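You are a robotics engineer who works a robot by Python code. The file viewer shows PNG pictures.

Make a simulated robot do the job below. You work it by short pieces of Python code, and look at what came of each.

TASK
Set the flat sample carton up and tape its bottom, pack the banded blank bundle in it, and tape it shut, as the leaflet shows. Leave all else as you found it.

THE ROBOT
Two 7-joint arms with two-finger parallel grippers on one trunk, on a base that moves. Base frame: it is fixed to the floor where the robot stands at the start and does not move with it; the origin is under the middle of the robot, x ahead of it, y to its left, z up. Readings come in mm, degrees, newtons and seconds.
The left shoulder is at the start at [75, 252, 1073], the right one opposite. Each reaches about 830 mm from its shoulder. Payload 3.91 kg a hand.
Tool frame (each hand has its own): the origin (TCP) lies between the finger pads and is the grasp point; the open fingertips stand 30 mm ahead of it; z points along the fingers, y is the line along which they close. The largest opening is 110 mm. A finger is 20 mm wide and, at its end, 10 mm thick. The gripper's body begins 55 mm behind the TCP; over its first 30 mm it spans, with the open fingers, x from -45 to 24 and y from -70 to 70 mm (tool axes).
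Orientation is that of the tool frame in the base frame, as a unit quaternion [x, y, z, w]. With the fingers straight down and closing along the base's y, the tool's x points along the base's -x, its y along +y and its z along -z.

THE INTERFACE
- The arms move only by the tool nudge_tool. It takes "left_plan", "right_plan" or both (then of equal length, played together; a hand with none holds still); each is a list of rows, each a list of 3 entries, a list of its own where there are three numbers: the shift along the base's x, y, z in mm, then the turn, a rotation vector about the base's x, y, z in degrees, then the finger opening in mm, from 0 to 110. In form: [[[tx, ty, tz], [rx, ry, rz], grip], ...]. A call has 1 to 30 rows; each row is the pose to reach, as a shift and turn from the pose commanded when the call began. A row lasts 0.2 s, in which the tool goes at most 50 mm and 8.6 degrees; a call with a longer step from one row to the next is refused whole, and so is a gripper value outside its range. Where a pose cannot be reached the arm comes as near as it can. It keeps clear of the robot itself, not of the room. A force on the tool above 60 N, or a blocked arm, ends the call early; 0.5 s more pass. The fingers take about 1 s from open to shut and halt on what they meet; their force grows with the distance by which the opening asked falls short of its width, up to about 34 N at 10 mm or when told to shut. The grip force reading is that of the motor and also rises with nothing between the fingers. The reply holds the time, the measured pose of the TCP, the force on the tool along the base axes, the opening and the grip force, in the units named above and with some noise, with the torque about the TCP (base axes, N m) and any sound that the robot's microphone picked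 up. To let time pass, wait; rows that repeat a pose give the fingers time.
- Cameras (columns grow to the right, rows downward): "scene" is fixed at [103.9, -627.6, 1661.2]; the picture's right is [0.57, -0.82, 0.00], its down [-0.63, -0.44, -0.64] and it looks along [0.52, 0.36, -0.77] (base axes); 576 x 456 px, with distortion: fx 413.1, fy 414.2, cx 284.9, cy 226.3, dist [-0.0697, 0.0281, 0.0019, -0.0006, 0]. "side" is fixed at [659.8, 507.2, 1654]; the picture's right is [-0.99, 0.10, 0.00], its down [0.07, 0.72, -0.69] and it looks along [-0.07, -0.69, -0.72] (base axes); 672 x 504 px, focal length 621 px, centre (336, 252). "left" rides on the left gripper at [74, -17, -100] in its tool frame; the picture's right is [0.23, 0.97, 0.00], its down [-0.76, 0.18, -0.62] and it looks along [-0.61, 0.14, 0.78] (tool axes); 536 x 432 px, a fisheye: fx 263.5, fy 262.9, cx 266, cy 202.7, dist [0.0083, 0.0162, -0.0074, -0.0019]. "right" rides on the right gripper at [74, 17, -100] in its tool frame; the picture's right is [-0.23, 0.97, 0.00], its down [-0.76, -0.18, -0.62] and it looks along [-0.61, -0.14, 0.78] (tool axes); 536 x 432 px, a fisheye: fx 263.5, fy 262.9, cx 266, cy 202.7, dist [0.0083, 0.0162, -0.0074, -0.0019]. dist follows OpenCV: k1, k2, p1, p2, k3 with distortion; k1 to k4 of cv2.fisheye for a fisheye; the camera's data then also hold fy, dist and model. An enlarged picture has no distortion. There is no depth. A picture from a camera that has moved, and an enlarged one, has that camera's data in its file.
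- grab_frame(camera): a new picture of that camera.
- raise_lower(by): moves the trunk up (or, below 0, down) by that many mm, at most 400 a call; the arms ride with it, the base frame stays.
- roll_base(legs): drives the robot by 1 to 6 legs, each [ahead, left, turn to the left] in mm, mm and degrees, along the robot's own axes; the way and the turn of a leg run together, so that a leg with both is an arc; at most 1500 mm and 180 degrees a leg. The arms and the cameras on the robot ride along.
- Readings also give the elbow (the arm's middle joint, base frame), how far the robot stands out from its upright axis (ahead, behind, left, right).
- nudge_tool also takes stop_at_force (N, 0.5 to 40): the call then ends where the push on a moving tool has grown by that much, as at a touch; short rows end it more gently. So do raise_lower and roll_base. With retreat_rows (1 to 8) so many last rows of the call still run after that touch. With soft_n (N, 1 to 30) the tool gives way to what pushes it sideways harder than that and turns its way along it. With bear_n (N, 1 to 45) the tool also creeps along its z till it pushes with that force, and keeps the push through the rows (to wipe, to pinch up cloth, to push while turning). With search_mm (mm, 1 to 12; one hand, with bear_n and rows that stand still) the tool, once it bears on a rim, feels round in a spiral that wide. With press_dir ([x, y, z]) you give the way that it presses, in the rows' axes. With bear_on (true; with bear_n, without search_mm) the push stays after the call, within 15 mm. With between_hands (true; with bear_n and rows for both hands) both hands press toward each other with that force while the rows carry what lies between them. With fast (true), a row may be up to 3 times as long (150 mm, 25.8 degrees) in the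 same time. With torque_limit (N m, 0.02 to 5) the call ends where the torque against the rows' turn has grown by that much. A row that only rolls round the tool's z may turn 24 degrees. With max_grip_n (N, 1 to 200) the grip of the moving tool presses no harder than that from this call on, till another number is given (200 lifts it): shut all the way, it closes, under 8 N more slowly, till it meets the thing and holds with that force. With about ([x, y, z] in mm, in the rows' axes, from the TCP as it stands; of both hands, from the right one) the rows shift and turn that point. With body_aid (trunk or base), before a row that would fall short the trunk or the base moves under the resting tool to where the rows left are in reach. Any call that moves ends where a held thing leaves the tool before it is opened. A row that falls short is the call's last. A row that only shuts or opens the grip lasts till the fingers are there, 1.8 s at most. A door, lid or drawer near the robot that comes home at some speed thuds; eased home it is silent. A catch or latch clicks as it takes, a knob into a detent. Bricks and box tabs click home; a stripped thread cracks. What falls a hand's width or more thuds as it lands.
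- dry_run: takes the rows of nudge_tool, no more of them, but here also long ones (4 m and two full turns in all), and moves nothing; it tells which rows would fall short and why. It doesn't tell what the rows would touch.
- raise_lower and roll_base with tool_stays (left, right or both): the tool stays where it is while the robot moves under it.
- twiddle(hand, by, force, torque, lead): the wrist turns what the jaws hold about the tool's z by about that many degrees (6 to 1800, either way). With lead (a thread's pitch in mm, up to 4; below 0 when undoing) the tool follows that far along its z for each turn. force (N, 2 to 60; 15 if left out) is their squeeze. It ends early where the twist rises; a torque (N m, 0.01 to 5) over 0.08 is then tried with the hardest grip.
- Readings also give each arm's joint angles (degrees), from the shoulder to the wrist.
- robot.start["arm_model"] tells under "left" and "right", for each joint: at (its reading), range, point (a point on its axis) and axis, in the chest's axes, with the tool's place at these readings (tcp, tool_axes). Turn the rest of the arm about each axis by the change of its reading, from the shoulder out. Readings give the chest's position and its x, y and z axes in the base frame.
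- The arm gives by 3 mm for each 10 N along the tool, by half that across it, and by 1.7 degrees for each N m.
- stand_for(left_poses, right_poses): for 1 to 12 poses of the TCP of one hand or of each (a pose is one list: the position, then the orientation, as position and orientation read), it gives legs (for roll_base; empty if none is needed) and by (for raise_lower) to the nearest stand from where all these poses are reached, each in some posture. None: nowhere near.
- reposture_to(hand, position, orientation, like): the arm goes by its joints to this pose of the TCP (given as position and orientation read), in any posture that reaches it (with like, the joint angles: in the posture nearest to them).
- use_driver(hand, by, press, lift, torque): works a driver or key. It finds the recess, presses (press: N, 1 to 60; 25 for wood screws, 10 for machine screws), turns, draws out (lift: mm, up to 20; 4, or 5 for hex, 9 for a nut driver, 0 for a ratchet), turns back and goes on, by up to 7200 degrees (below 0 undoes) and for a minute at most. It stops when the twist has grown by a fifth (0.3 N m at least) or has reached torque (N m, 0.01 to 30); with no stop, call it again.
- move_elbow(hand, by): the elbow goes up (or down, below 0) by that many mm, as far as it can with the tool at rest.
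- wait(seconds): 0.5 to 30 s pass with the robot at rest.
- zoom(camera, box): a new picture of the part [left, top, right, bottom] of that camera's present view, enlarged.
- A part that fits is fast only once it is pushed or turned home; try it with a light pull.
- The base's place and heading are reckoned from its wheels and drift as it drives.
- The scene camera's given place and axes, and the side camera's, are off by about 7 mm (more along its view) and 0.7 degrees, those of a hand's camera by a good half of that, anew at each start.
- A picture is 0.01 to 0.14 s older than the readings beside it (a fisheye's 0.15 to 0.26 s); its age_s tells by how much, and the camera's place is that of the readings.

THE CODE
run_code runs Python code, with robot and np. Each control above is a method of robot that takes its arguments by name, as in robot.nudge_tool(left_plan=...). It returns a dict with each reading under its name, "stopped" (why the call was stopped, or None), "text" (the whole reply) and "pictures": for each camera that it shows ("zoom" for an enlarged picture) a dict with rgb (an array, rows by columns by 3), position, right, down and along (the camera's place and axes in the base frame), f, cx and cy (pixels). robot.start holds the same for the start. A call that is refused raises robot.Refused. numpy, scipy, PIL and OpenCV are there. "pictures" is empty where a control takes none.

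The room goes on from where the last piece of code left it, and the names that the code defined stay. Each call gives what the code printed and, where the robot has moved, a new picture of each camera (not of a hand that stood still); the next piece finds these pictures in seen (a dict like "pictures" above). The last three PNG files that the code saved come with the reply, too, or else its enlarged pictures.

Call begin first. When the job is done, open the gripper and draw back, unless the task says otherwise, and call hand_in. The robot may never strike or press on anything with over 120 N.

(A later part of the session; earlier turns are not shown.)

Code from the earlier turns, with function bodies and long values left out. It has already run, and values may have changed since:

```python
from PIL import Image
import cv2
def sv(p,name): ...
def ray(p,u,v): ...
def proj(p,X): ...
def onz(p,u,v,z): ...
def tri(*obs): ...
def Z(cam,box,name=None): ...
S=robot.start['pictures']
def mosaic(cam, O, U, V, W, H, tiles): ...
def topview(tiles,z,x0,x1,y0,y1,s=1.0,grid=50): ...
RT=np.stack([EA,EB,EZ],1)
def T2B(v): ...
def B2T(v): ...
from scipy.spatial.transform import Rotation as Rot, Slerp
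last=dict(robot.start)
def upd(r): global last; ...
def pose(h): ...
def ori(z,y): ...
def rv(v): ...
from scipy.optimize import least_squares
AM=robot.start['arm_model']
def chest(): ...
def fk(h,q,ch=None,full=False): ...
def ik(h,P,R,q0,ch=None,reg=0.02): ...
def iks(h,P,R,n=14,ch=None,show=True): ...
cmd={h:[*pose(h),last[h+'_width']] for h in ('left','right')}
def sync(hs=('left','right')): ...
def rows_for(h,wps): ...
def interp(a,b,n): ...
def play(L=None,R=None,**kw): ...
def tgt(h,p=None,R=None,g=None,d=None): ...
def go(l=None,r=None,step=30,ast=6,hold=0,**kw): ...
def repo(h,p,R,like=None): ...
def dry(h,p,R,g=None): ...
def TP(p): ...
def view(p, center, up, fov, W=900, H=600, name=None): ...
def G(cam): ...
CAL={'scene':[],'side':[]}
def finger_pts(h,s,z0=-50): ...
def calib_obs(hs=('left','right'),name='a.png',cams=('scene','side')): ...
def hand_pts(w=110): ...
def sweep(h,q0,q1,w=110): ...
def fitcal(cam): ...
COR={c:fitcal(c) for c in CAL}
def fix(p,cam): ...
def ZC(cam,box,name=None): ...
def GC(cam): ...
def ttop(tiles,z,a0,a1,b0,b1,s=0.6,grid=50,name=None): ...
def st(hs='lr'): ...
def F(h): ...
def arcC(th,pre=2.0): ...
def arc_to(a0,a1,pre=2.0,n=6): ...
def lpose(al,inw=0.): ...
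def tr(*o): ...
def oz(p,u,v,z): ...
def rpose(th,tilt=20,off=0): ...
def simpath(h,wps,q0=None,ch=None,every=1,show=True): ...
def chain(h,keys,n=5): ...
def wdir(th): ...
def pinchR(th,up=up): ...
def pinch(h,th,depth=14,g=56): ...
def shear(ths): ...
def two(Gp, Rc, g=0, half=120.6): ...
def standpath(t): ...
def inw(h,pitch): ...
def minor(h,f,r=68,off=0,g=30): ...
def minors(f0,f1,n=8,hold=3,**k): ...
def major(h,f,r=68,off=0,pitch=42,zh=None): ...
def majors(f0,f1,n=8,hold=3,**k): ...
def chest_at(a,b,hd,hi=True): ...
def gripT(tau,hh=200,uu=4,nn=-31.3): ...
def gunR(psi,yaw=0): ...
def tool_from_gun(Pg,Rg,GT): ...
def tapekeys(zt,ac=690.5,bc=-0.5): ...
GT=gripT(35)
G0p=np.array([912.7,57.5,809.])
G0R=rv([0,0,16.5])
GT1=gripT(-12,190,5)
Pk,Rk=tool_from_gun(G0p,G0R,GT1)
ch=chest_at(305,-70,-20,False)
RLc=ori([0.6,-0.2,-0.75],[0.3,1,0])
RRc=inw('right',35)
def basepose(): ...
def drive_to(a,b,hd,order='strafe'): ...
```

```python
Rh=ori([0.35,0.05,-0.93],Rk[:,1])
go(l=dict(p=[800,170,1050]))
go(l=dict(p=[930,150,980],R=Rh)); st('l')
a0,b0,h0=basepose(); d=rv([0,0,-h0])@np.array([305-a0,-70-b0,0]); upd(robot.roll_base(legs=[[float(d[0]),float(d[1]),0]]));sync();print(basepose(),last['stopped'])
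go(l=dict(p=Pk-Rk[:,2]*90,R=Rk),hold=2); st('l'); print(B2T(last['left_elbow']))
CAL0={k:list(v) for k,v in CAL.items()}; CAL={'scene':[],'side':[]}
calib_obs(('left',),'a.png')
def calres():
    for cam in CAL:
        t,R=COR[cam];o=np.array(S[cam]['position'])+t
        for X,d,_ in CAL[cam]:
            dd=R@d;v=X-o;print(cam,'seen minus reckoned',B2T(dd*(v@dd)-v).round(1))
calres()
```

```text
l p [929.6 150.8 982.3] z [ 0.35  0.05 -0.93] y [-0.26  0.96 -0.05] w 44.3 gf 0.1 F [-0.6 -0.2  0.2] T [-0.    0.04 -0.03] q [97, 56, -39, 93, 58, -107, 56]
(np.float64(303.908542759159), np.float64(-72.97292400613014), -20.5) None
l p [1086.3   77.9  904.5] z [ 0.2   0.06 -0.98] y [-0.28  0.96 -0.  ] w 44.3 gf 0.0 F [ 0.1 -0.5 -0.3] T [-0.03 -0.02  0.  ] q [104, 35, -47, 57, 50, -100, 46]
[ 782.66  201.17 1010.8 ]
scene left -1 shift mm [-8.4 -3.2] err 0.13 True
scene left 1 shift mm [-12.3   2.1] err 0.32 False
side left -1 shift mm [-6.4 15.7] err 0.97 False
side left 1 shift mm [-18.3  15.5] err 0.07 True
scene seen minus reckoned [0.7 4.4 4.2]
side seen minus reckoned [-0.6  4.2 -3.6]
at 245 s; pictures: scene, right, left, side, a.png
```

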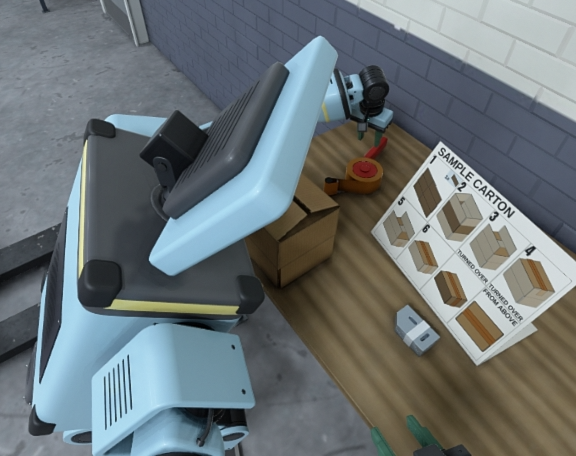

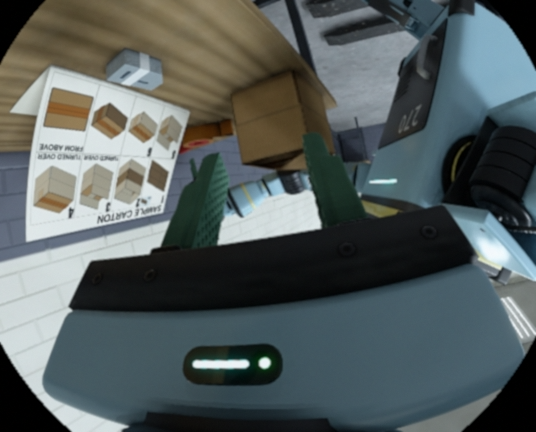

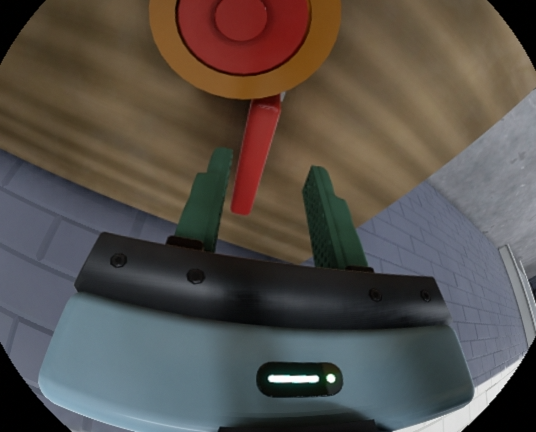

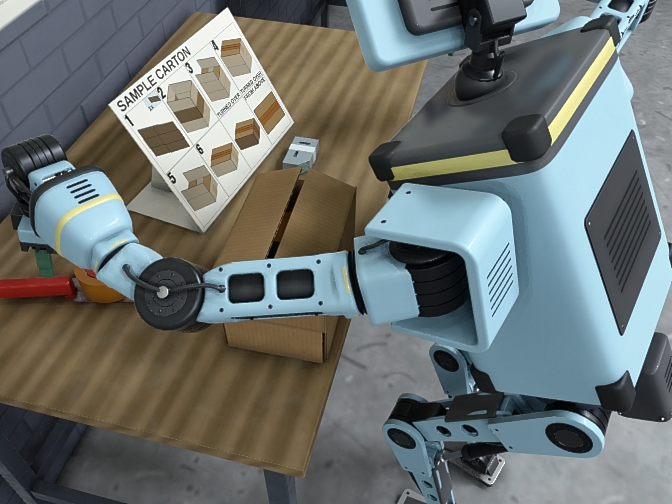

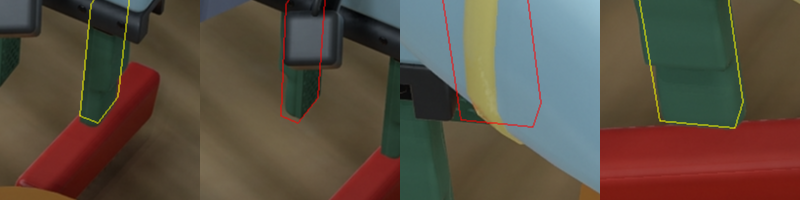

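```python
upd(robot.move_elbow(hand='left',by=70)); print(B2T(last['left_elbow'])); st('l')
pl=G('left')
im=ttop([pl],825,980,1230,0,170,s=0.3,grid=20)
def draw_top(im,pts,a1,b1,s,col=(0,255,0)):
    cv2.polylines(im,[np.array([[(b1-p[1])/s,(a1-p[0])/s] for p in pts]).astype(np.int32)],True,col,1)
draw_top(im,[G0p+G0R@[h,n,0] for h,n in ((162,-40.8),(295,-40.8),(295,-21.8),(162,-21.8))],1230,170,0.3)
Image.fromarray(im).save('a.png')
```

```text
[ 784.58  226.18 1073.7 ]
l p [1086.3   77.9  901.8] z [ 0.2   0.06 -0.98] y [-0.29  0.96  0.  ] w 44.3 gf 0.1 F [-0.3  0.8 -0.2] T [ 0.01 -0.03  0.01] q [121, 40, -88, 57, 79, -85, 54]
at 247 s; pictures: scene, side, a.png
```

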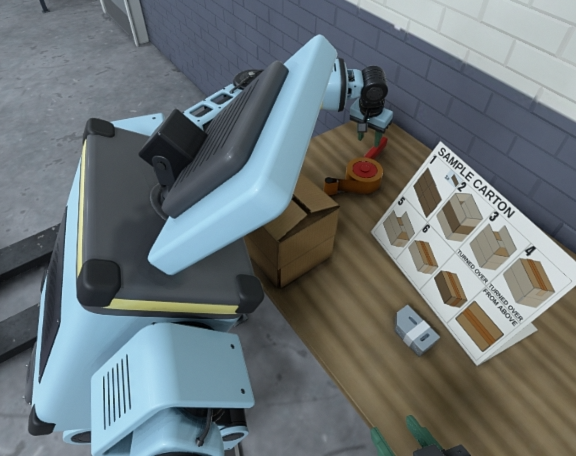

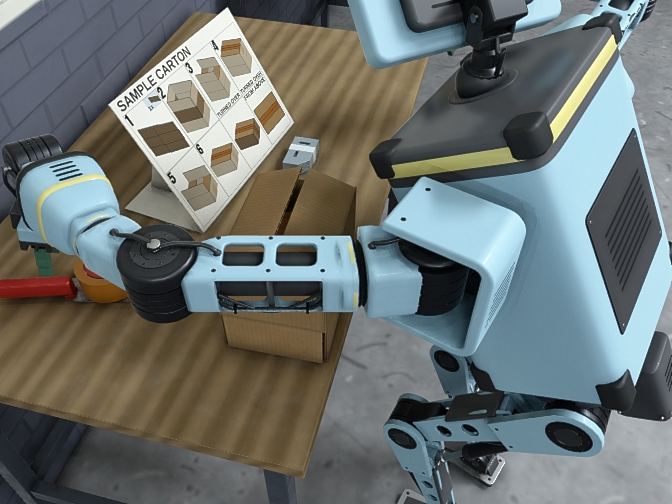

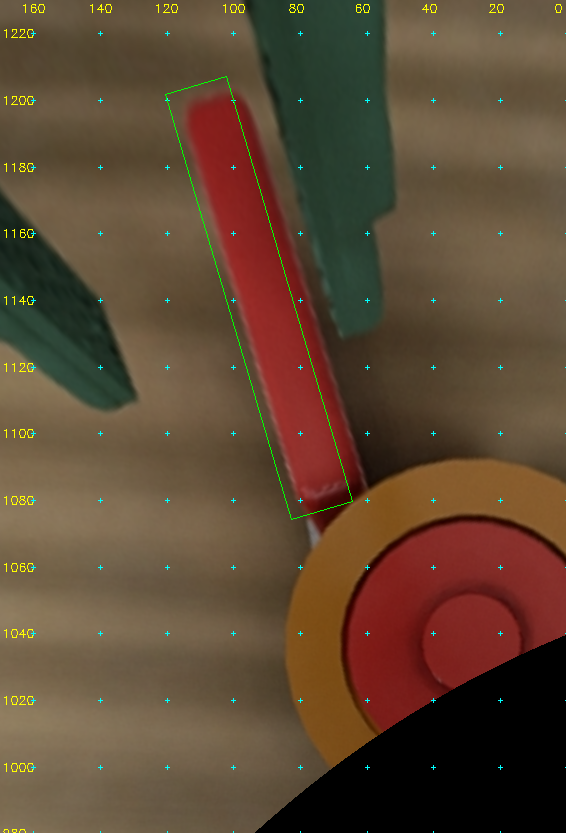

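```python
OFF1=np.array([0,-5,0.])
go(l=dict(p=Pk+OFF1-Rk[:,2]*40),step=15)
ok=go(l=dict(p=Pk+OFF1),step=5,stop_at_force=6); st('l')
if ok:
    go(l=dict(g=0),hold=4); st('l'); Pk_act=pose('left')
    go(l=dict(d=[0,0,30]),step=5,hold=5); st('l')
    ZC('scene',[310,110,410,205],'a.png')
```

```text
l p [1104.5   77.1  815.3] z [ 0.2   0.06 -0.98] y [-0.29  0.96 -0.  ] w 44.3 gf 0.2 F [-0.   0.7  0.4] T [-0.    0.01  0.01] q [113, 35, -88, 45, 78, -75, 49]
l p [1104.5   77.1  815.5] z [ 0.2   0.06 -0.98] y [-0.29  0.96 -0.  ] w 22.2 gf 34.2 F [1.2 0.6 0.1] T [ 0.01  0.32 -0.03] q [113, 35, -89, 45, 78, -75, 49]
l p [1104.3   76.8  843.7] z [ 0.2   0.06 -0.98] y [-0.28  0.96 -0.  ] w 22.2 gf 34.1 F [ 0.4 -0.3 -4.2] T [ 0.17 -0.24  0.  ] q [116, 36, -88, 47, 78, -78, 49]
at 254 s; pictures: scene, left, side, a.png
```

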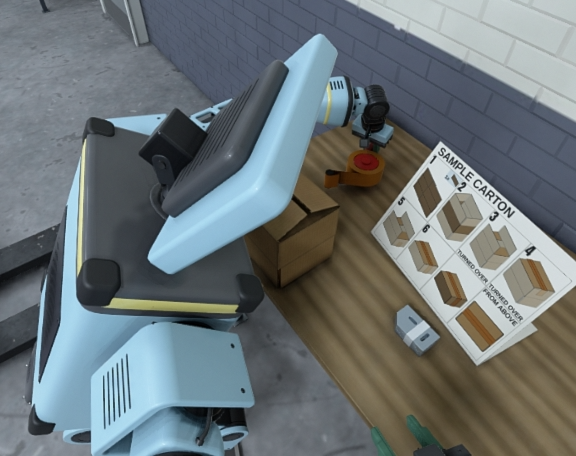

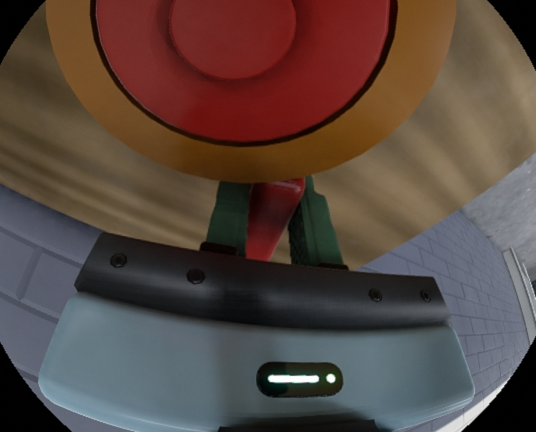

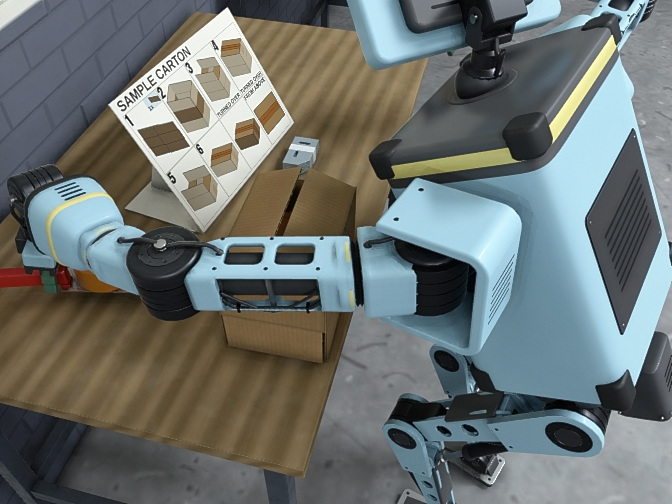

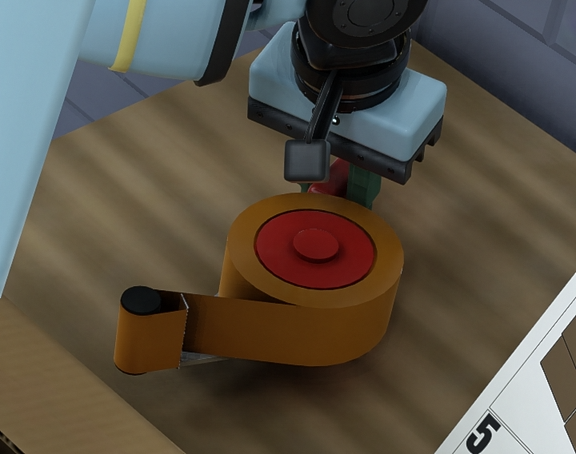

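```python
def gun_lines():
    L=[];t=np.linspace(0,2*np.pi,40)
    for c,r,us in (((0,0),12.5,(-25,26)),((105.4,-59.3),53,(-24,24.5))):
        for u in us: L.append(np.stack([c[0]+r*np.cos(t),c[1]+r*np.sin(t),u+0*t],1))
    L.append(np.array([[12.1,-25.6,-24],[12.1,-25.6,24]]))
    for u in (-16,16): L.append(np.array([[162,-42.5,u],[295,-42.5,u],[295,-20,u],[162,-20,u],[162,-42.5,u]]))
    return L
def gun_from_tool(GT,h='left'):
    P,R=pose(h);Rg=R@GT[1].T;return P-Rg@GT[0],Rg
def overlay(z,lines,name=None,col=(0,255,0),im=None):
    im=np.asarray(z['rgb']).astype(np.uint8).copy() if im is None else im
    for L in lines:
        q=proj(z,(RT@np.array(L).T).T);cv2.polylines(im,[(q*8).astype(np.int32)],False,col,1,cv2.LINE_AA,3)
    if name: Image.fromarray(im).save(name)
    return im
def gunL(Pg,Rg): return [Pg+L@Rg.T for L in gun_lines()]
Pg,Rg=gun_from_tool(GT1)
overlay(ZC('scene',[310,110,410,205]),gunL(Pg-OFF1,Rg),'a.png')
go(l=dict(p=[1060,120,900]),step=15)
go(l=dict(p=[1020,130,900],R=rv([0,0,-75])@cmd['left'][1]),ast=4); st('l')
upd(robot.raise_lower(by=150)); sync(); st(); print(chest()[0],last['trunk travel left (down, up)'])
```

```text
l p [1022.3  130.8  900.8] z [ 0.1  -0.18 -0.98] y [ 0.85  0.52 -0.01] w 22.2 gf 33.8 F [-0.2  0.6 -4.1] T [-0.22 -0.23 -0.01] q [119, 60, -84, 77, 93, -82, -22]
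l p [1020.3  130.9 1046.7] z [ 0.11 -0.17 -0.98] y [0.85 0.52 0.  ] w 22.2 gf 33.6 F [-0.4  0.4 -4.6] T [-0.2  -0.25  0.  ] q [84, 45, -50, 60, 70, -94, -30]
r p [ 504.4 -553.2 1186.4] z [ 0.28  0.77 -0.57] y [-0.94  0.35  0.  ] w 45.6 gf 0.1 F [-0.   0.6  0. ] T [-0.02 -0.03  0.  ] q [62, 90, -38, 104, 146, -84, -73]
[ 309.79  -73.16 1239.8 ] [-489.0, 26.0]
at 263 s; pictures: scene, right, left, side, a.png
```

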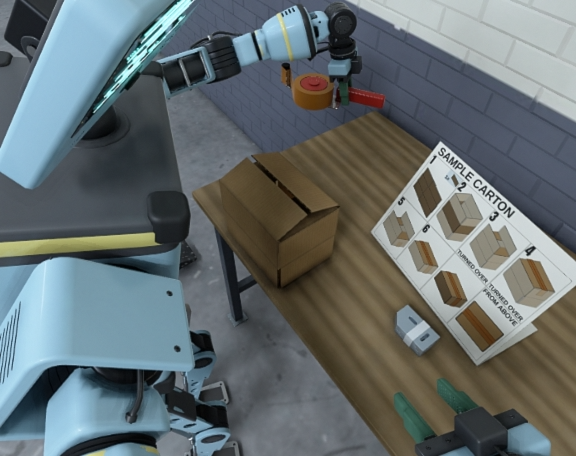

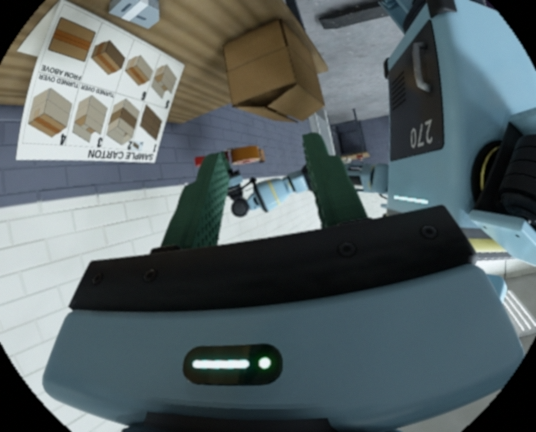

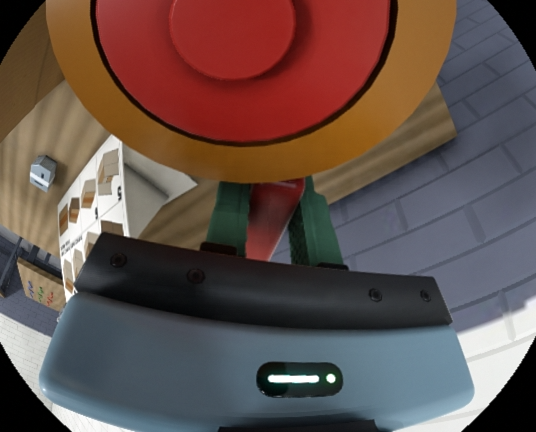

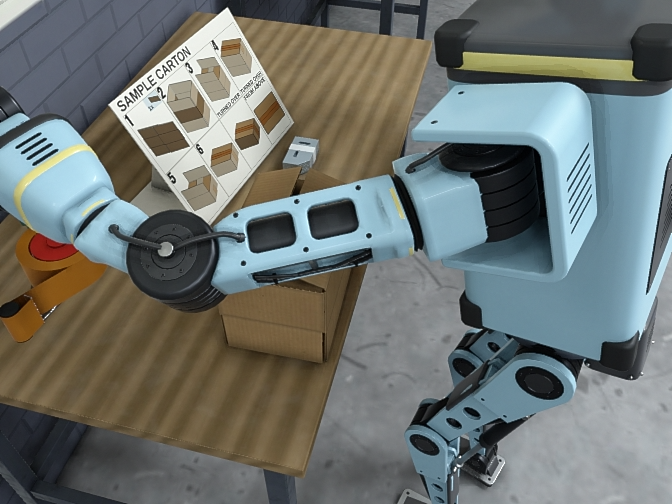

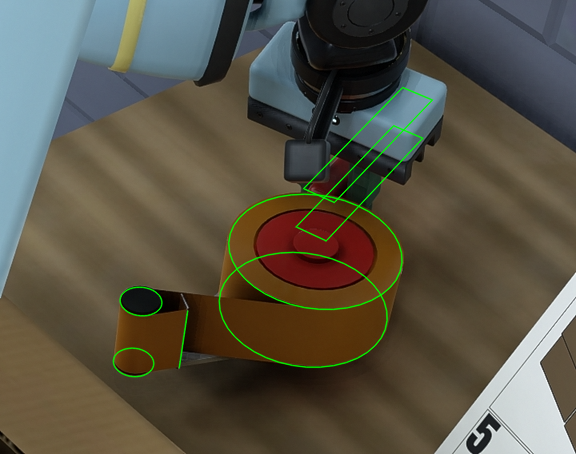

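```python
def best_ik(h,P,R,q0,ch,elz=None):
    rg=np.array(AM[h]['range'])
    def f(q):
        p,r,pts=fk(h,q,ch,True)
        m=np.minimum(q-rg[:,0],rg[:,1]-q)
        return np.r_[p-P,200*Rot.from_matrix(r@R.T).as_rotvec(),0.05*np.maximum(0,35-m),0.002*(q-q0),0 if elz is None else 0.004*(pts[3][2]-elz)]
    s=least_squares(f,np.clip(q0,rg[:,0]+1,rg[:,1]-1),bounds=(rg[:,0],rg[:,1]),max_nfev=60)
    q=s.x;return q,np.linalg.norm(s.fun[:6]),np.minimum(q-rg[:,0],rg[:,1]-q).min()
for stand,tau in (((185,-160,0,True),28),((160,-160,0,True),28),((185,-200,0,True),28),((185,-160,0,True),20)):
    ch=chest_at(*stand);print(stand,tau)
    q=np.array([88,0,-80,90,14,-100,69.])
    for p,ps in tapekeys(969):
        P,R=tool_from_gun(np.array(p),gunR(ps),gripT(tau,197))
        q,e,m=best_ik('left',P,R,q,ch,1150);pts=fk('left',q,ch,True)[2]
        print('  e%.0f m%.0f'%(e,m),q.round().astype(int).tolist(),'el',pts[3].round(),'wr',pts[5].round())
```

```text
(185, -160, 0, True) 28
  e0 m20 [117, -3, -110, 101, 41, -94, 101] el [ 536.   48. 1295.] wr [ 519. -239. 1182.]
  e0 m21 [124, -2, -108, 101, 48, -93, 98] el [ 524.   52. 1340.] wr [ 519. -239. 1237.]
  e0 m25 [127, 5, -107, 107, 48, -90, 101] el [ 522.   91. 1353.] wr [ 519. -203. 1258.]
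  e0 m12 [99, 52, -77, 132, 33, -78, 91] el [ 437.  337. 1218.] wr [ 519.   43. 1266.]
  e0 m22 [79, 89, -67, 122, 54, -24, 81] el [ 245.  424. 1229.] wr [ 519.  282. 1221.]
  e0 m32 [113, 92, -112, 112, 125, -5, 17] el [ 227.  426. 1224.] wr [ 519.  351. 1159.]
  e0 m41 [85, 87, -99, 103, 57, 15, 86] el [ 252.  423. 1213.] wr [ 519.  366. 1069.]
  e0 m18 [54, 81, -48, 126, 31, -37, 84] el [ 273.  417. 1189.] wr [ 519.  232. 1172.]
(160, -160, 0, True) 28
  e0 m22 [113, -1, -107, 96, 37, -93, 95] el [ 515.   55. 1275.] wr [ 519. -239. 1182.]
  e0 m22 [120, -1, -106, 97, 44, -92, 93] el [ 506.   58. 1320.] wr [ 519. -239. 1237.]
  e0 m25 [122, 6, -104, 103, 44, -90, 96] el [ 504.   96. 1332.] wr [ 519. -203. 1258.]
  e0 m17 [97, 50, -75, 127, 33, -76, 88] el [ 419.  330. 1211.] wr [ 519.   43. 1266.]
  e0 m26 [35, 75, -14, 118, 61, -36, 64] el [ 246.  411. 1156.] wr [ 519.  282. 1221.]
  e0 m37 [15, 75, -2, 107, 94, -20, 40] el [ 217.  414. 1148.] wr [ 519.  351. 1159.]
  e0 m35 [15, 71, -11, 99, 129, -14, 1] el [ 216.  404. 1117.] wr [ 519.  366. 1069.]
  e0 m23 [42, 72, -31, 121, 38, -41, 70] el [ 264.  403. 1141.] wr [ 519.  232. 1172.]
(185, -200, 0, True) 28
  e0 m22 [119, 3, -113, 108, 40, -93, 103] el [ 536.   43. 1307.] wr [ 519. -239. 1182.]
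  e0 m24 [127, 4, -110, 108, 48, -91, 100] el [ 523.   47. 1352.] wr [ 519. -239. 1237.]
  e0 m26 [129, 11, -109, 114, 47, -89, 103] el [ 516.   87. 1363.] wr [ 519. -203. 1258.]
  e0 m11 [96, 60, -74, 133, 35, -73, 86] el [ 403.  324. 1213.] wr [ 519.   43. 1266.]
  e0 m27 [113, 92, -101, 117, 71, -21, 62] el [ 228.  386. 1230.] wr [ 519.  282. 1221.]
  e0 m14 [124, 94, -122, 106, 150, -12, -9] el [ 218.  386. 1219.] wr [ 519.  350. 1159.]
  e31 m0 [141, 94, -147, 103, 164, -11, -23] el [ 219.  385. 1208.] wr [ 509.  358. 1105.]
  e35 m0 [139, 84, -147, 120, 164, 21, -47] el [ 268.  381. 1243.] wr [ 518.  238. 1130.]
(185, -160, 0, True) 20
  e0 m17 [114, -2, -111, 103, 30, -98, 102] el [ 539.   50. 1278.] wr [ 508. -233. 1159.]
  e0 m20 [123, -2, -110, 104, 38, -95, 101] el [ 528.   52. 1330.] wr [ 508. -233. 1214.]
  e0 m22 [126, 4, -110, 110, 39, -93, 106] el [ 524.   87. 1349.] wr [ 508. -199. 1234.]
  e0 m9 [94, 52, -77, 135, 21, -81, 94] el [ 438.  335. 1199.] wr [ 508.   37. 1243.]
  e0 m18 [77, 89, -69, 126, 23, -25, 109] el [ 244.  424. 1228.] wr [ 508.  266. 1202.]
  e0 m10 [122, 93, -123, 116, -21, -8, 162] el [ 224.  426. 1220.] wr [ 508.  331. 1145.]
  e35 m0 [137, 92, -147, 114, -30, -10, 172] el [ 230.  425. 1215.] wr [ 500.  334. 1098.]
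  e0 m16 [89, 83, -91, 128, 4, -37, 111] el [ 279.  419. 1214.] wr [ 508.  222. 1150.]
at 263 s; pictures: none, as the robot has not moved
```

```python
go(l=dict(d=[-30,20,30]))
drive_to(160,-160,0); st()
CAL={'scene':[],'side':[]}
go(r=dict(p=[560,-250,1000],R=ori([0.6,0.7,-0.35],[-0.7,0.6,0]),g=70),hold=2); st('r')
calib_obs(('right',),'a.png'); calres()
```

```text
(np.float64(157.54306442487825), np.float64(-154.24017910913702), 0.5) None
l p [ 721.7  296.7 1080.5] z [ 0.16 -0.13 -0.98] y [0.61 0.79 0.  ] w 22.2 gf 34.1 F [-0.2 -0.1 -2.9] T [-0.15 -0.27  0.  ] q [83, 51, -47, 71, 74, -99, -26]
r p [ 516.7 -533.9 1189.6] z [-0.01  0.82 -0.57] y [-1.   -0.01 -0.  ] w 45.6 gf 0.0 F [ 0.1  1.1 -0.2] T [-0.02 -0.02 -0.01] q [62, 90, -38, 104, 146, -84, -73]
r p [ 559.6 -250.  1000.4] z [ 0.61  0.71 -0.35] y [-0.76  0.65 -0.  ] w 70.6 gf 0.0 F [-0.3  1.3  0.3] T [0.   0.   0.05] q [32, 50, -46, 134, 27, -36, 23]
scene right -1 shift mm [ 4.8 -1.9] err 0.20 True
scene right 1 shift mm [ 3.2 -1.3] err 0.15 True
side right -1 shift mm [-13.5   5. ] err 0.07 True
side right 1 shift mm [-12.9   5.1] err 0.06 True
scene seen minus reckoned [ 4.9 -1.9  1.5]
scene seen minus reckoned [ 3.1 -0.8  0.8]
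side seen minus reckoned [ 2.2 -0.3  0.9]
side seen minus reckoned [ 2.6 -0.4  0.9]
at 270 s; pictures: scene, right, left, side, a.png
```

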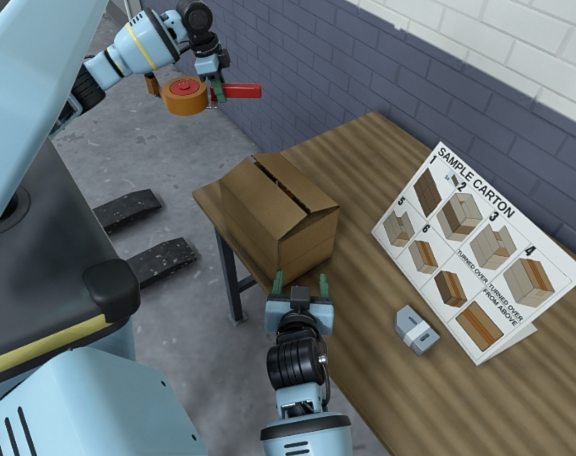

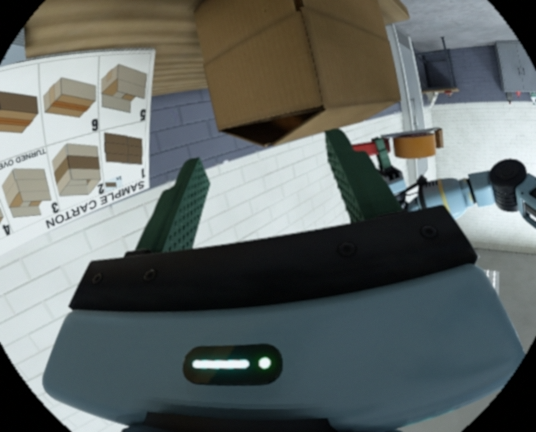

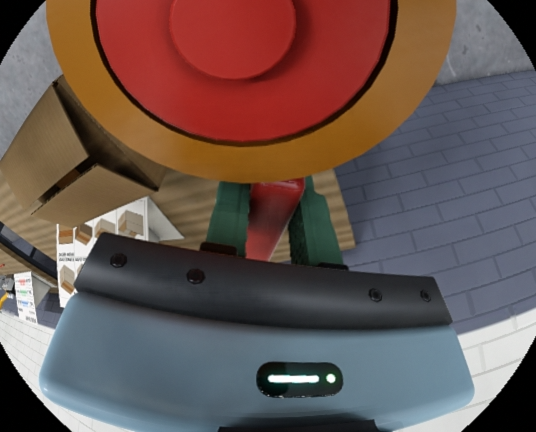

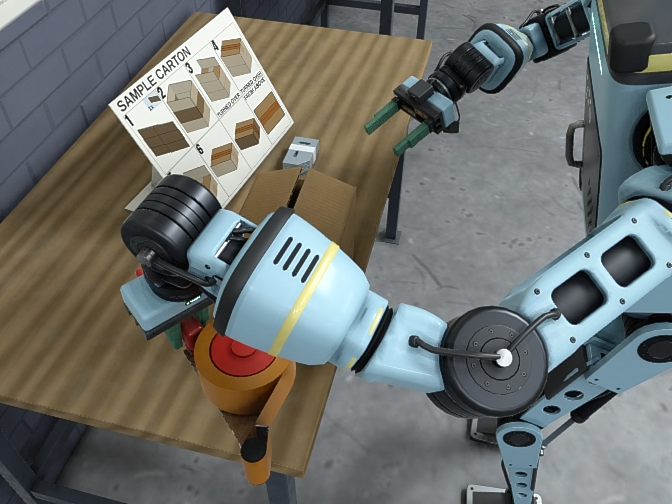

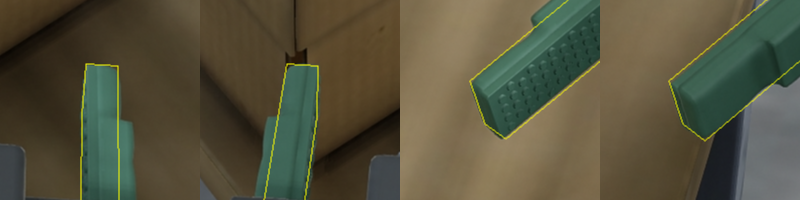

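```python
for yw,Pp in ((-180,[880,205,809]),(-165,[878,245,809])):
    Rp=rv([0,0,yw]);P,R=tool_from_gun(np.array(Pp,float),Rp,GT1);print(yw,P)
    simpath('left',chain('left',[(P+[0,30,100],R,0),(P,R,0)],5),every=4)
    P2,R2=tool_from_gun(np.array(Pp,float),Rp,gripT(28,197,5));print(best_ik('left',P2,R2,np.array([60,40,-50,90,50,-70,-120.]),chest()))
```

```text
-180 [690.  236.3 814. ]
0 e0 m17 [81, 51, -49, 68, 78, -98, -56] el [ 399.  342. 1165.]
4 e0 m4 [79, 43, -67, 58, 74, -97, -168] el [ 425.  304. 1134.]
8 e0 m3 [74, 36, -71, 50, 73, -88, -169] el [ 434.  274. 1103.]
9 e0 m2 [73, 34, -71, 47, 73, -86, -170] el [ 437.  263. 1095.]
(array([  61.94,   56.88,  -75.56,   87.95,   47.9 ,  -46.17, -137.12]), np.float64(0.00022769889700070942), np.float64(34.879621088713606))
-165 [686.37 226.06 814.  ]
0 e0 m17 [80, 51, -49, 69, 77, -98, -52] el [ 397.  343. 1164.]
4 e0 m18 [77, 43, -65, 60, 76, -97, -152] el [ 420.  307. 1130.]
8 e0 m19 [72, 37, -68, 52, 75, -88, -153] el [ 428.  278. 1099.]
9 e0 m18 [71, 35, -68, 49, 74, -86, -154] el [ 431.  268. 1091.]
(array([  49.4 ,   50.72,  -56.81,   90.45,   34.98,  -60.93, -124.14]), np.float64(3.5497669918054226e-05), np.float64(47.85966602945716))
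at 270 s; pictures: none, as the robot has not moved
```

```python
GPp=np.array([878,243,809.]);GPR=rv([0,0,-165])
P,R=tool_from_gun(GPp,GPR,GT1)
go(l=dict(p=[690,280,1000],R=R),ast=4); st('l')
go(l=dict(p=P+[0,0,14]),step=15,hold=2); st('l')
Pg,Rg=gun_from_tool(GT1); overlay(ZC('side',[130,330,330,480]),gunL(Pg+[3,-1,0],Rg),'a.png')
go(l=dict(d=[0,0,-18]),step=2,stop_at_force=3.5); st('l')
```

```text
l p [691.3 279.4 999.2] z [-0.2  -0.06 -0.98] y [ 0.26 -0.96  0.  ] w 22.2 gf 33.9 F [ 0.8  0.1 -3.9] T [-0.14  0.27 -0.01] q [83, 45, -60, 61, 76, -107, -153]
l p [687.2 223.2 828.4] z [-0.2  -0.05 -0.98] y [ 0.26 -0.97 -0.  ] w 22.2 gf 33.6 F [-0.9 -0.3 -4. ] T [-0.16  0.28  0.  ] q [70, 35, -64, 51, 71, -89, -154]
l p [687.6 223.2 815. ] z [-0.2  -0.05 -0.98] y [ 0.26 -0.97 -0.  ] w 22.2 gf 33.6 F [-1.3 -0.1 -2.2] T [-0.18  0.25  0.  ] q [70, 34, -64, 49, 70, -87, -155]
STOPPED stopped in row 9 (left hand): the force on the tool changed by as much as was asked; the commanded pose now lies on the row's line, as far along as the tool got
at 284 s; pictures: scene, left, side, a.png
```

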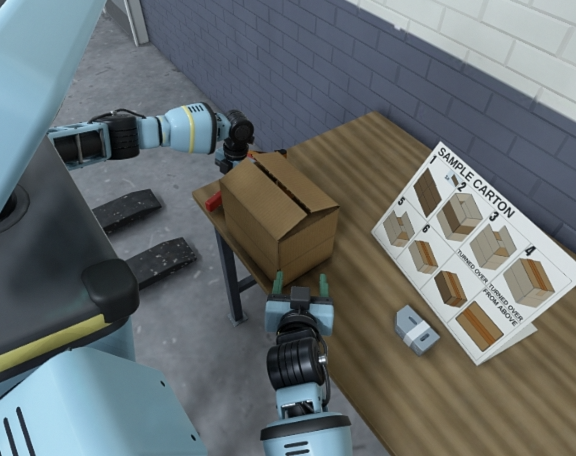

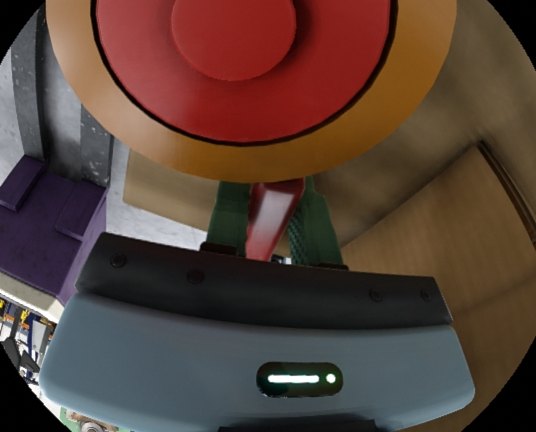

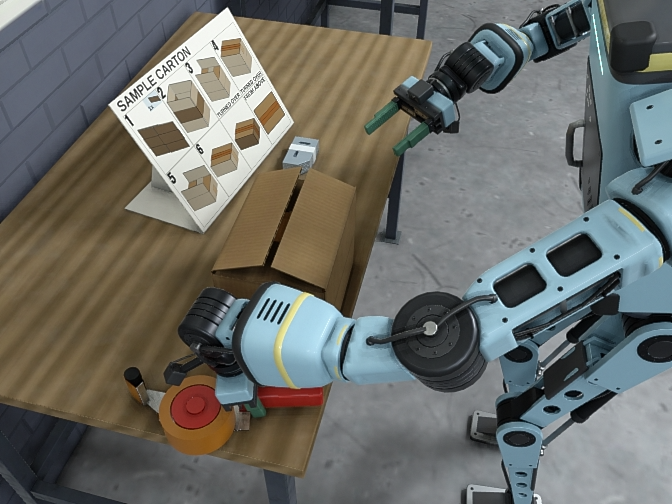

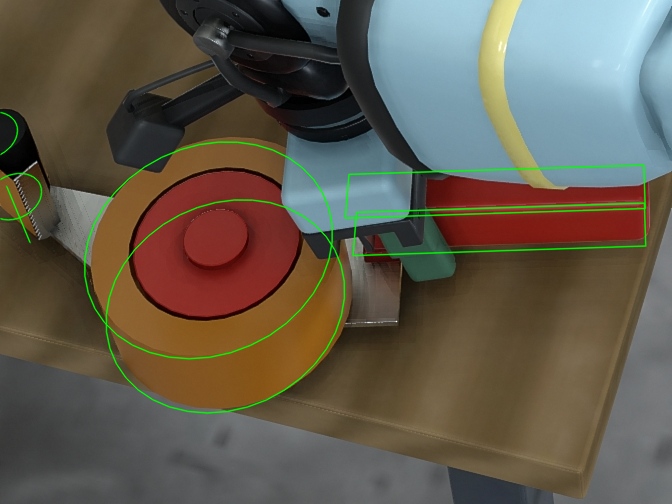

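```python
go(l=dict(d=[0,0,-1]),hold=2); print(F('left'))
Pg,Rg=gun_from_tool(GT1); print(Pg,Rg)
go(l=dict(g=46),hold=3)
GPp=np.array([Pg[0],Pg[1],809.]);GPR=rv([0,0,np.degrees(np.arctan2(Rg[1,0],Rg[0,0]))])
GT=gripT(28,203,5)
P,R=tool_from_gun(GPp,GPR,GT)
go(l=dict(d=[0,0,12]));go(l=dict(p=P-R[:,2]*70,R=R),step=15,hold=2); st('l')
calib_obs(('left',),'b.png'); calres()
zz=ZC('side',[110,330,340,480]);overlay(zz,gunL(GPp+[3,-1,0],GPR),'a.png')
im=ttop([G('left')],825,600,920,150,350,s=0.35,grid=20)
for L in gunL(GPp,GPR): draw_top(im,L,920,350,0.35)
Image.fromarray(im).save('c.png')
```

```text
[-0.1  0.3 -0.1]
[879.45 241.77 810.07] [[-0.97  0.26  0.  ]
 [-0.26 -0.97  0.  ]
 [ 0.    0.    1.  ]]
l p [645.2 212.8 874.9] z [ 0.45  0.12 -0.88] y [ 0.26 -0.97  0.  ] w 46.1 gf 0.1 F [-0.8 -0.6 -1. ] T [ 0.02 -0.02  0.  ] q [55, 60, -62, 106, 39, -68, -116]
scene left -1 shift mm [ -3.9 -27.7] err 1.00 False
scene left 1 shift mm [-25.  -12.3] err 1.00 False
side left -1 shift mm [-7.3  5.8] err 0.06 True
side left 1 shift mm [-9.1  4.9] err 0.24 False
scene seen minus reckoned [ 4.9 -1.9  1.5]
scene seen minus reckoned [ 3.1 -0.8  0.8]
side seen minus reckoned [ 2.2 -0.3  0.9]
side seen minus reckoned [ 2.6 -0.4  0.9]
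side seen minus reckoned [-0.4 -3.5  1.8]
at 289 s; pictures: scene, left, side, b.png, a.png, c.png
```

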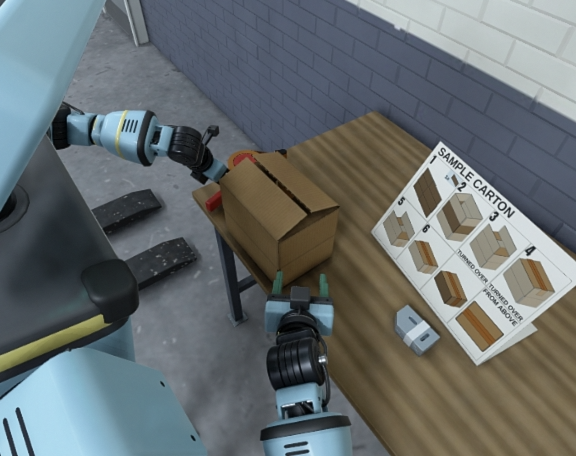

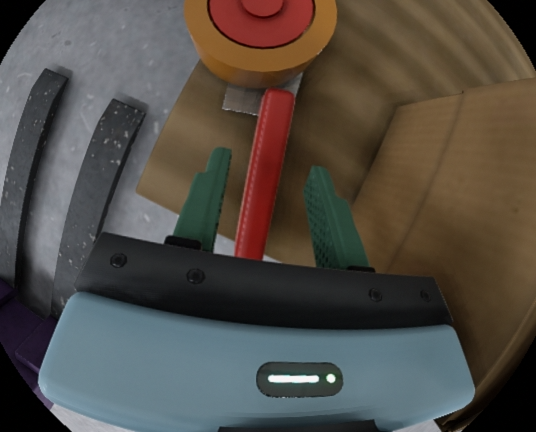

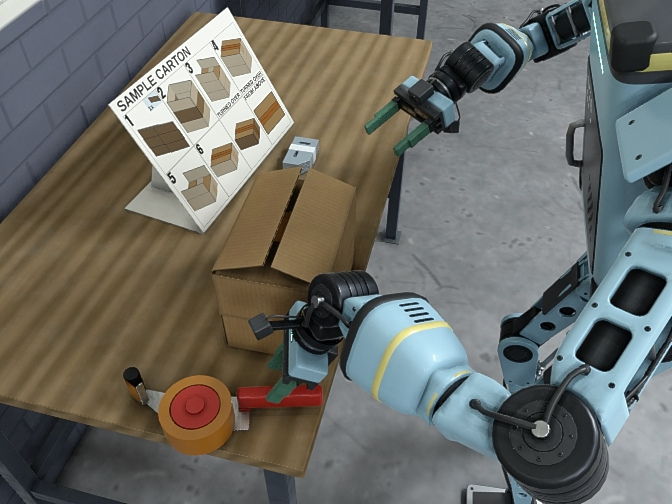

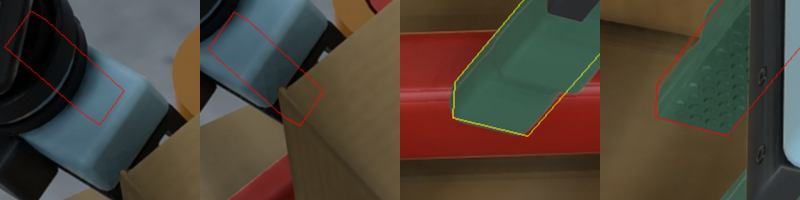

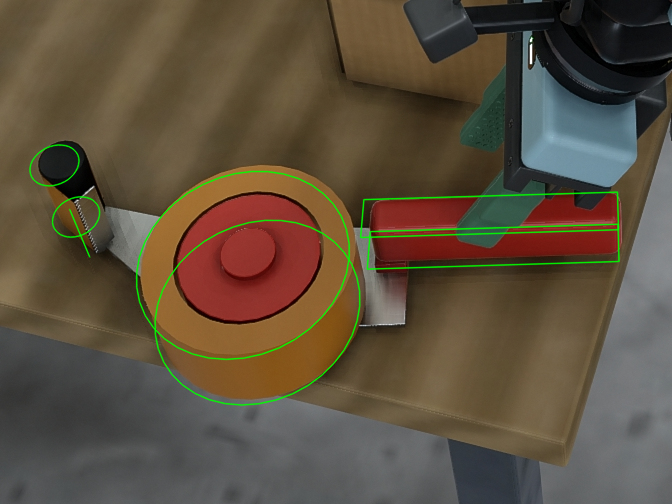

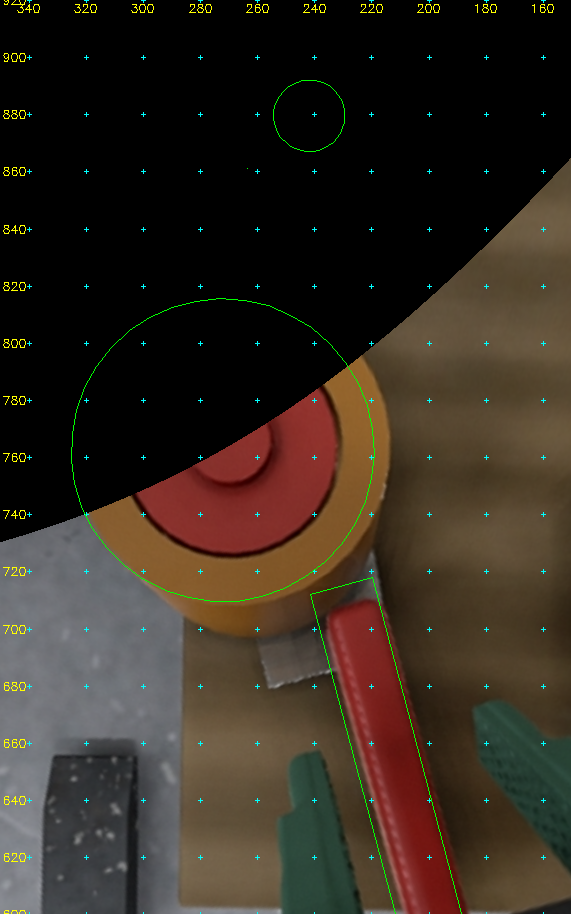

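```python
P,R=tool_from_gun(GPp,GPR,GT)
go(l=dict(p=P-R[:,2]*25),step=12)
ok=go(l=dict(p=P),step=4,stop_at_force=6); st('l')
if ok:
    go(l=dict(g=0),hold=4); st('l')
    go(l=dict(d=[0,0,25]),step=5,hold=3); st('l')
    go(l=dict(p=[660,300,1000]),step=20)
    Ppre,Rpre=tool_from_gun(np.array([700,150,1080.]),gunR(110),GT)
    k1=(np.array([660,260,1150.]),tool_from_gun(np.zeros(3),rv([0,0,-90]),GT)[1],0)
    k2=(np.array([670,150,1200.]),tool_from_gun(np.zeros(3),gunR(170),GT)[1],0)
    simpath('left',chain('left',[k1,k2,(Ppre,Rpre,0)],4),every=2)
```

```text
l p [677.2 221.9 814.2] z [ 0.45  0.12 -0.88] y [ 0.26 -0.97  0.  ] w 46.1 gf 0.0 F [ 0.2  0.2 -0.3] T [-0.03  0.03 -0.04] q [53, 52, -64, 91, 36, -59, -120]
l p [677.1 221.9 814. ] z [ 0.45  0.12 -0.88] y [ 0.25 -0.97  0.  ] w 21.8 gf 33.7 F [ 0.5 -0.6 -0.5] T [-0.08 -0.51 -0.06] q [53, 52, -64, 91, 36, -59, -120]
l p [675.1 219.5 838.3] z [ 0.45  0.12 -0.88] y [ 0.26 -0.97  0.  ] w 21.8 gf 33.4 F [-0.1 -0.4 -4.3] T [-0.16  0.29  0.  ] q [55, 54, -63, 94, 38, -62, -120]
0 e0 m27 [70, 66, -53, 107, 53, -88, -113] el [ 319.  391. 1164.]
2 e0 m0 [88, 55, -62, 99, 55, -115, -79] el [ 388.  355. 1194.]
4 e0 m10 [111, 57, -85, 107, 63, -105, -40] el [ 383.  360. 1266.]
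6 e0 m16 [104, 59, -86, 128, 27, -98, -4] el [ 375.  368. 1243.]
8 e0 m11 [99, 51, -82, 129, 11, -104, 20] el [ 412.  336. 1224.]
10 e0 m12 [98, 43, -68, 123, 27, -103, 38] el [ 440.  307. 1222.]
11 e0 m14 [96, 40, -62, 121, 32, -101, 47] el [ 451.  292. 1219.]
at 298 s; pictures: scene, left, side
```

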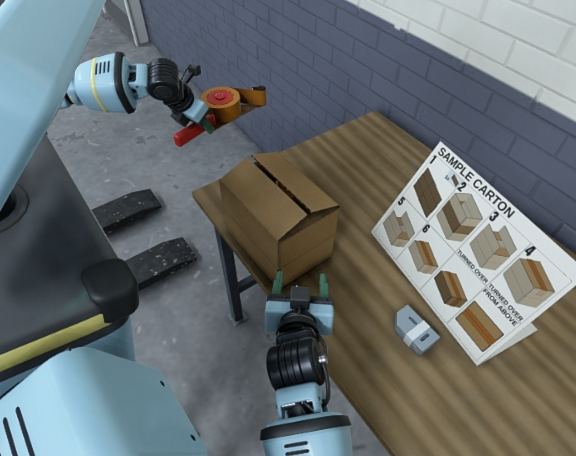

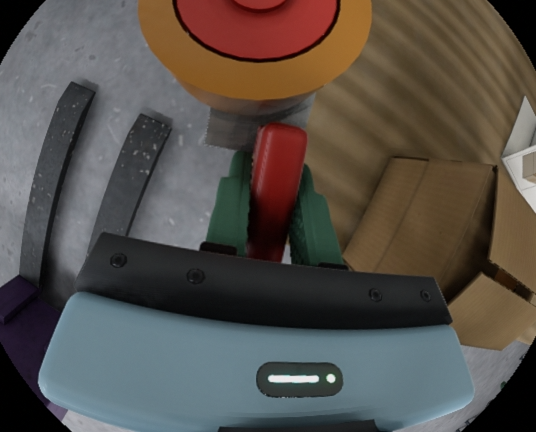

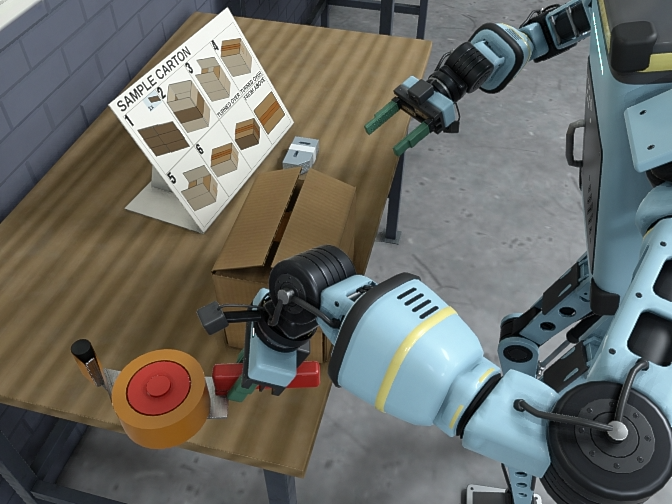

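```python
GPTS=np.vstack(gun_lines())
def gun_clear(W,top=1005,box=(595,785,-130,130)):
    m=1e9
    for P,R,_ in W:
        Rg=R@GT[1].T;X=P-Rg@GT[0]+GPTS@Rg.T;X=np.vstack([X,P+hand_pts(24)@R.T])
        d=np.stack([np.maximum(box[0]-X[:,0],X[:,0]-box[1]),np.maximum(box[2]-X[:,1],X[:,1]-box[3]),X[:,2]-top],1)
        m=min(m,np.linalg.norm(np.maximum(d,0),axis=1).min())
    return m
def gk(p,psi,yaw=0): return (*tool_from_gun(np.array(p,float),gunR(psi,yaw),GT),0)
k2=(np.array([680,230,1120.]),gk([0,0,0],165)[1],0)
k3=gk([693,100,1060],100)
W=chain('left',[k2,k3],8); print(gun_clear(W)); simpath('left',W,every=3)
if gun_clear(W)>30:
    go(l=dict(p=k2[0],R=k2[1]),ast=5); go(l=dict(p=k3[0],R=k3[1]),ast=5,hold=2); st('l')
```

```text
41.383440172439194
0 e0 m35 [61, 74, -52, 109, 56, -64, -118] el [ 275.  410. 1173.]
3 e0 m23 [48, 77, -43, 121, 27, -52, -58] el [ 250.  416. 1171.]
6 e0 m18 [39, 61, -33, 126, -7, -71, -16] el [ 278.  378. 1088.]
9 e0 m16 [48, 42, -29, 128, -8, -90, -7] el [ 347.  307. 1038.]
12 e0 m10 [58, 24, -25, 127, -1, -105, 0] el [ 417.  224. 1038.]
15 e0 m3 [67, 8, -21, 122, 0, -112, 13] el [ 463.  133. 1061.]
l p [ 689.8   35.1 1254.3] z [ 0.88  0.09 -0.46] y [-0.    0.98  0.18] w 21.8 gf 33.3 F [ 0.3 -0.8 -2.9] T [0.05 0.01 0.01] q [68, 10, -23, 122, 2, -112, 16]
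at 306 s; pictures: scene, left, side
```

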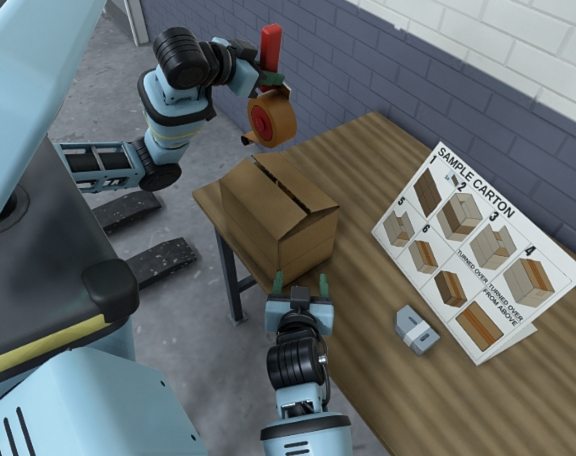

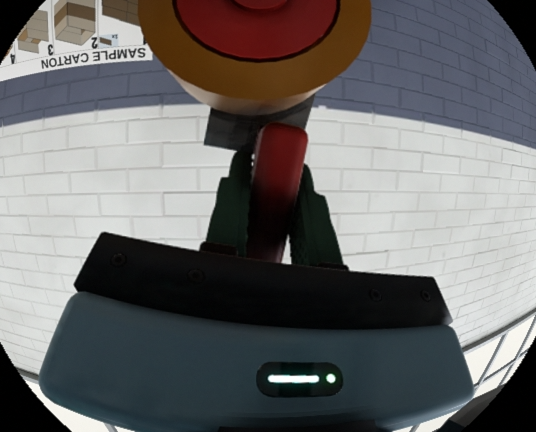

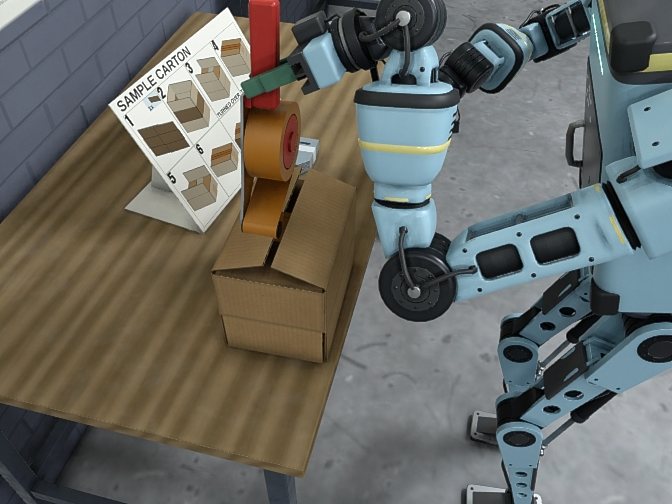

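```python
upd(robot.move_elbow(hand='left',by=220)); st('l'); print(B2T(last['left_elbow']))
go(l=dict(),hold=2)
calib_obs(('left',),'a.png')
go(r=dict(p=[560,-130,930],R=ori([0.75,0.55,-0.3],[-0.6,0.8,0]),g=70),hold=2); st('r')
calib_obs(('right',),'b.png')
go(r=dict(p=[700,-260,960],R=ori([0.6,0.7,-0.35],[-0.7,0.6,0]),g=70),hold=2); st('r')
calib_obs(('right',),'c.png'); calres()
```

```text
l p [ 689.7   35.3 1254.4] z [ 0.89  0.08 -0.46] y [-0.    0.98  0.18] w 21.8 gf 34.3 F [ 0.4  0.9 -4.3] T [ 0.01  0.   -0.03] q [115, 44, -83, 122, 43, -89, 69]
[ 433.79  308.95 1288.5 ]
scene left -1 shift mm [1.4 0.3] err 0.06 True
scene left 1 shift mm [20.2 19.1] err 0.12 True
side left -1 shift mm [-19.4  18.3] err 0.03 True
side left 1 shift mm [-7.7  6.5] err 0.06 True
r p [ 560.3 -129.3  929.4] z [ 0.77  0.56 -0.31] y [-0.59  0.8  -0.01] w 70.6 gf 0.0 F [-0.   0.1 -0.5] T [ 0.01 -0.01  0.02] q [18, 16, -48, 119, -12, -42, 26]
scene right -1 shift mm [2.2 0.4] err 0.07 True
scene right 1 shift mm [ 0.4 -0.4] err 0.10 True
side right -1 shift mm [-8.8  4.2] err 0.15 True
side right 1 shift mm [-10.7   6. ] err 0.07 True
r p [ 700.3 -260.8  961. ] z [ 0.61  0.71 -0.35] y [-0.76  0.65 -0.01] w 70.6 gf 0.1 F [-0.1 -0.   0.5] T [ 0.03 -0.01  0.01] q [58, 45, -67, 102, 48, -17, 10]
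scene right -1 shift mm [2.5 0.4] err 0.16 True
scene right 1 shift mm [0.7 0.4] err 0.12 True
side right -1 shift mm [-3.6 -2.3] err 0.21 True
side right 1 shift mm [-12.   6.] err 0.07 True
scene seen minus reckoned [ 4.9 -1.9  1.5]
scene seen minus reckoned [ 3.1 -0.8  0.8]
scene seen minus reckoned [1.4 0.4 1.9]
scene seen minus reckoned [ 10.8 -16.8 -12.3]
scene seen minus reckoned [ 2.6 -1.9  0.1]
scene seen minus reckoned [ 1.4 -0.   0.5]
scene seen minus reckoned [ 3.2 -3.2  0.8]
scene seen minus reckoned [ 1.6 -1.4  0.2]
side seen minus reckoned [ 2.2 -0.3  0.9]
side seen minus reckoned [ 2.6 -0.4  0.9]
side seen minus reckoned [-0.4 -3.5  1.8]
side seen minus reckoned [ 9.3  9.5 -9.1]
side seen minus reckoned [ 0.2  0.4 -0.4]
side seen minus reckoned [-1.6 -2.   2. ]
side seen minus reckoned [ 1.  -0.6  0.7]
side seen minus reckoned [-7.9 -6.8  6.3]
side seen minus reckoned [ 0.1 -0.2  0.3]
at 313 s; pictures: scene, right, side, a.png, b.png, c.png
```

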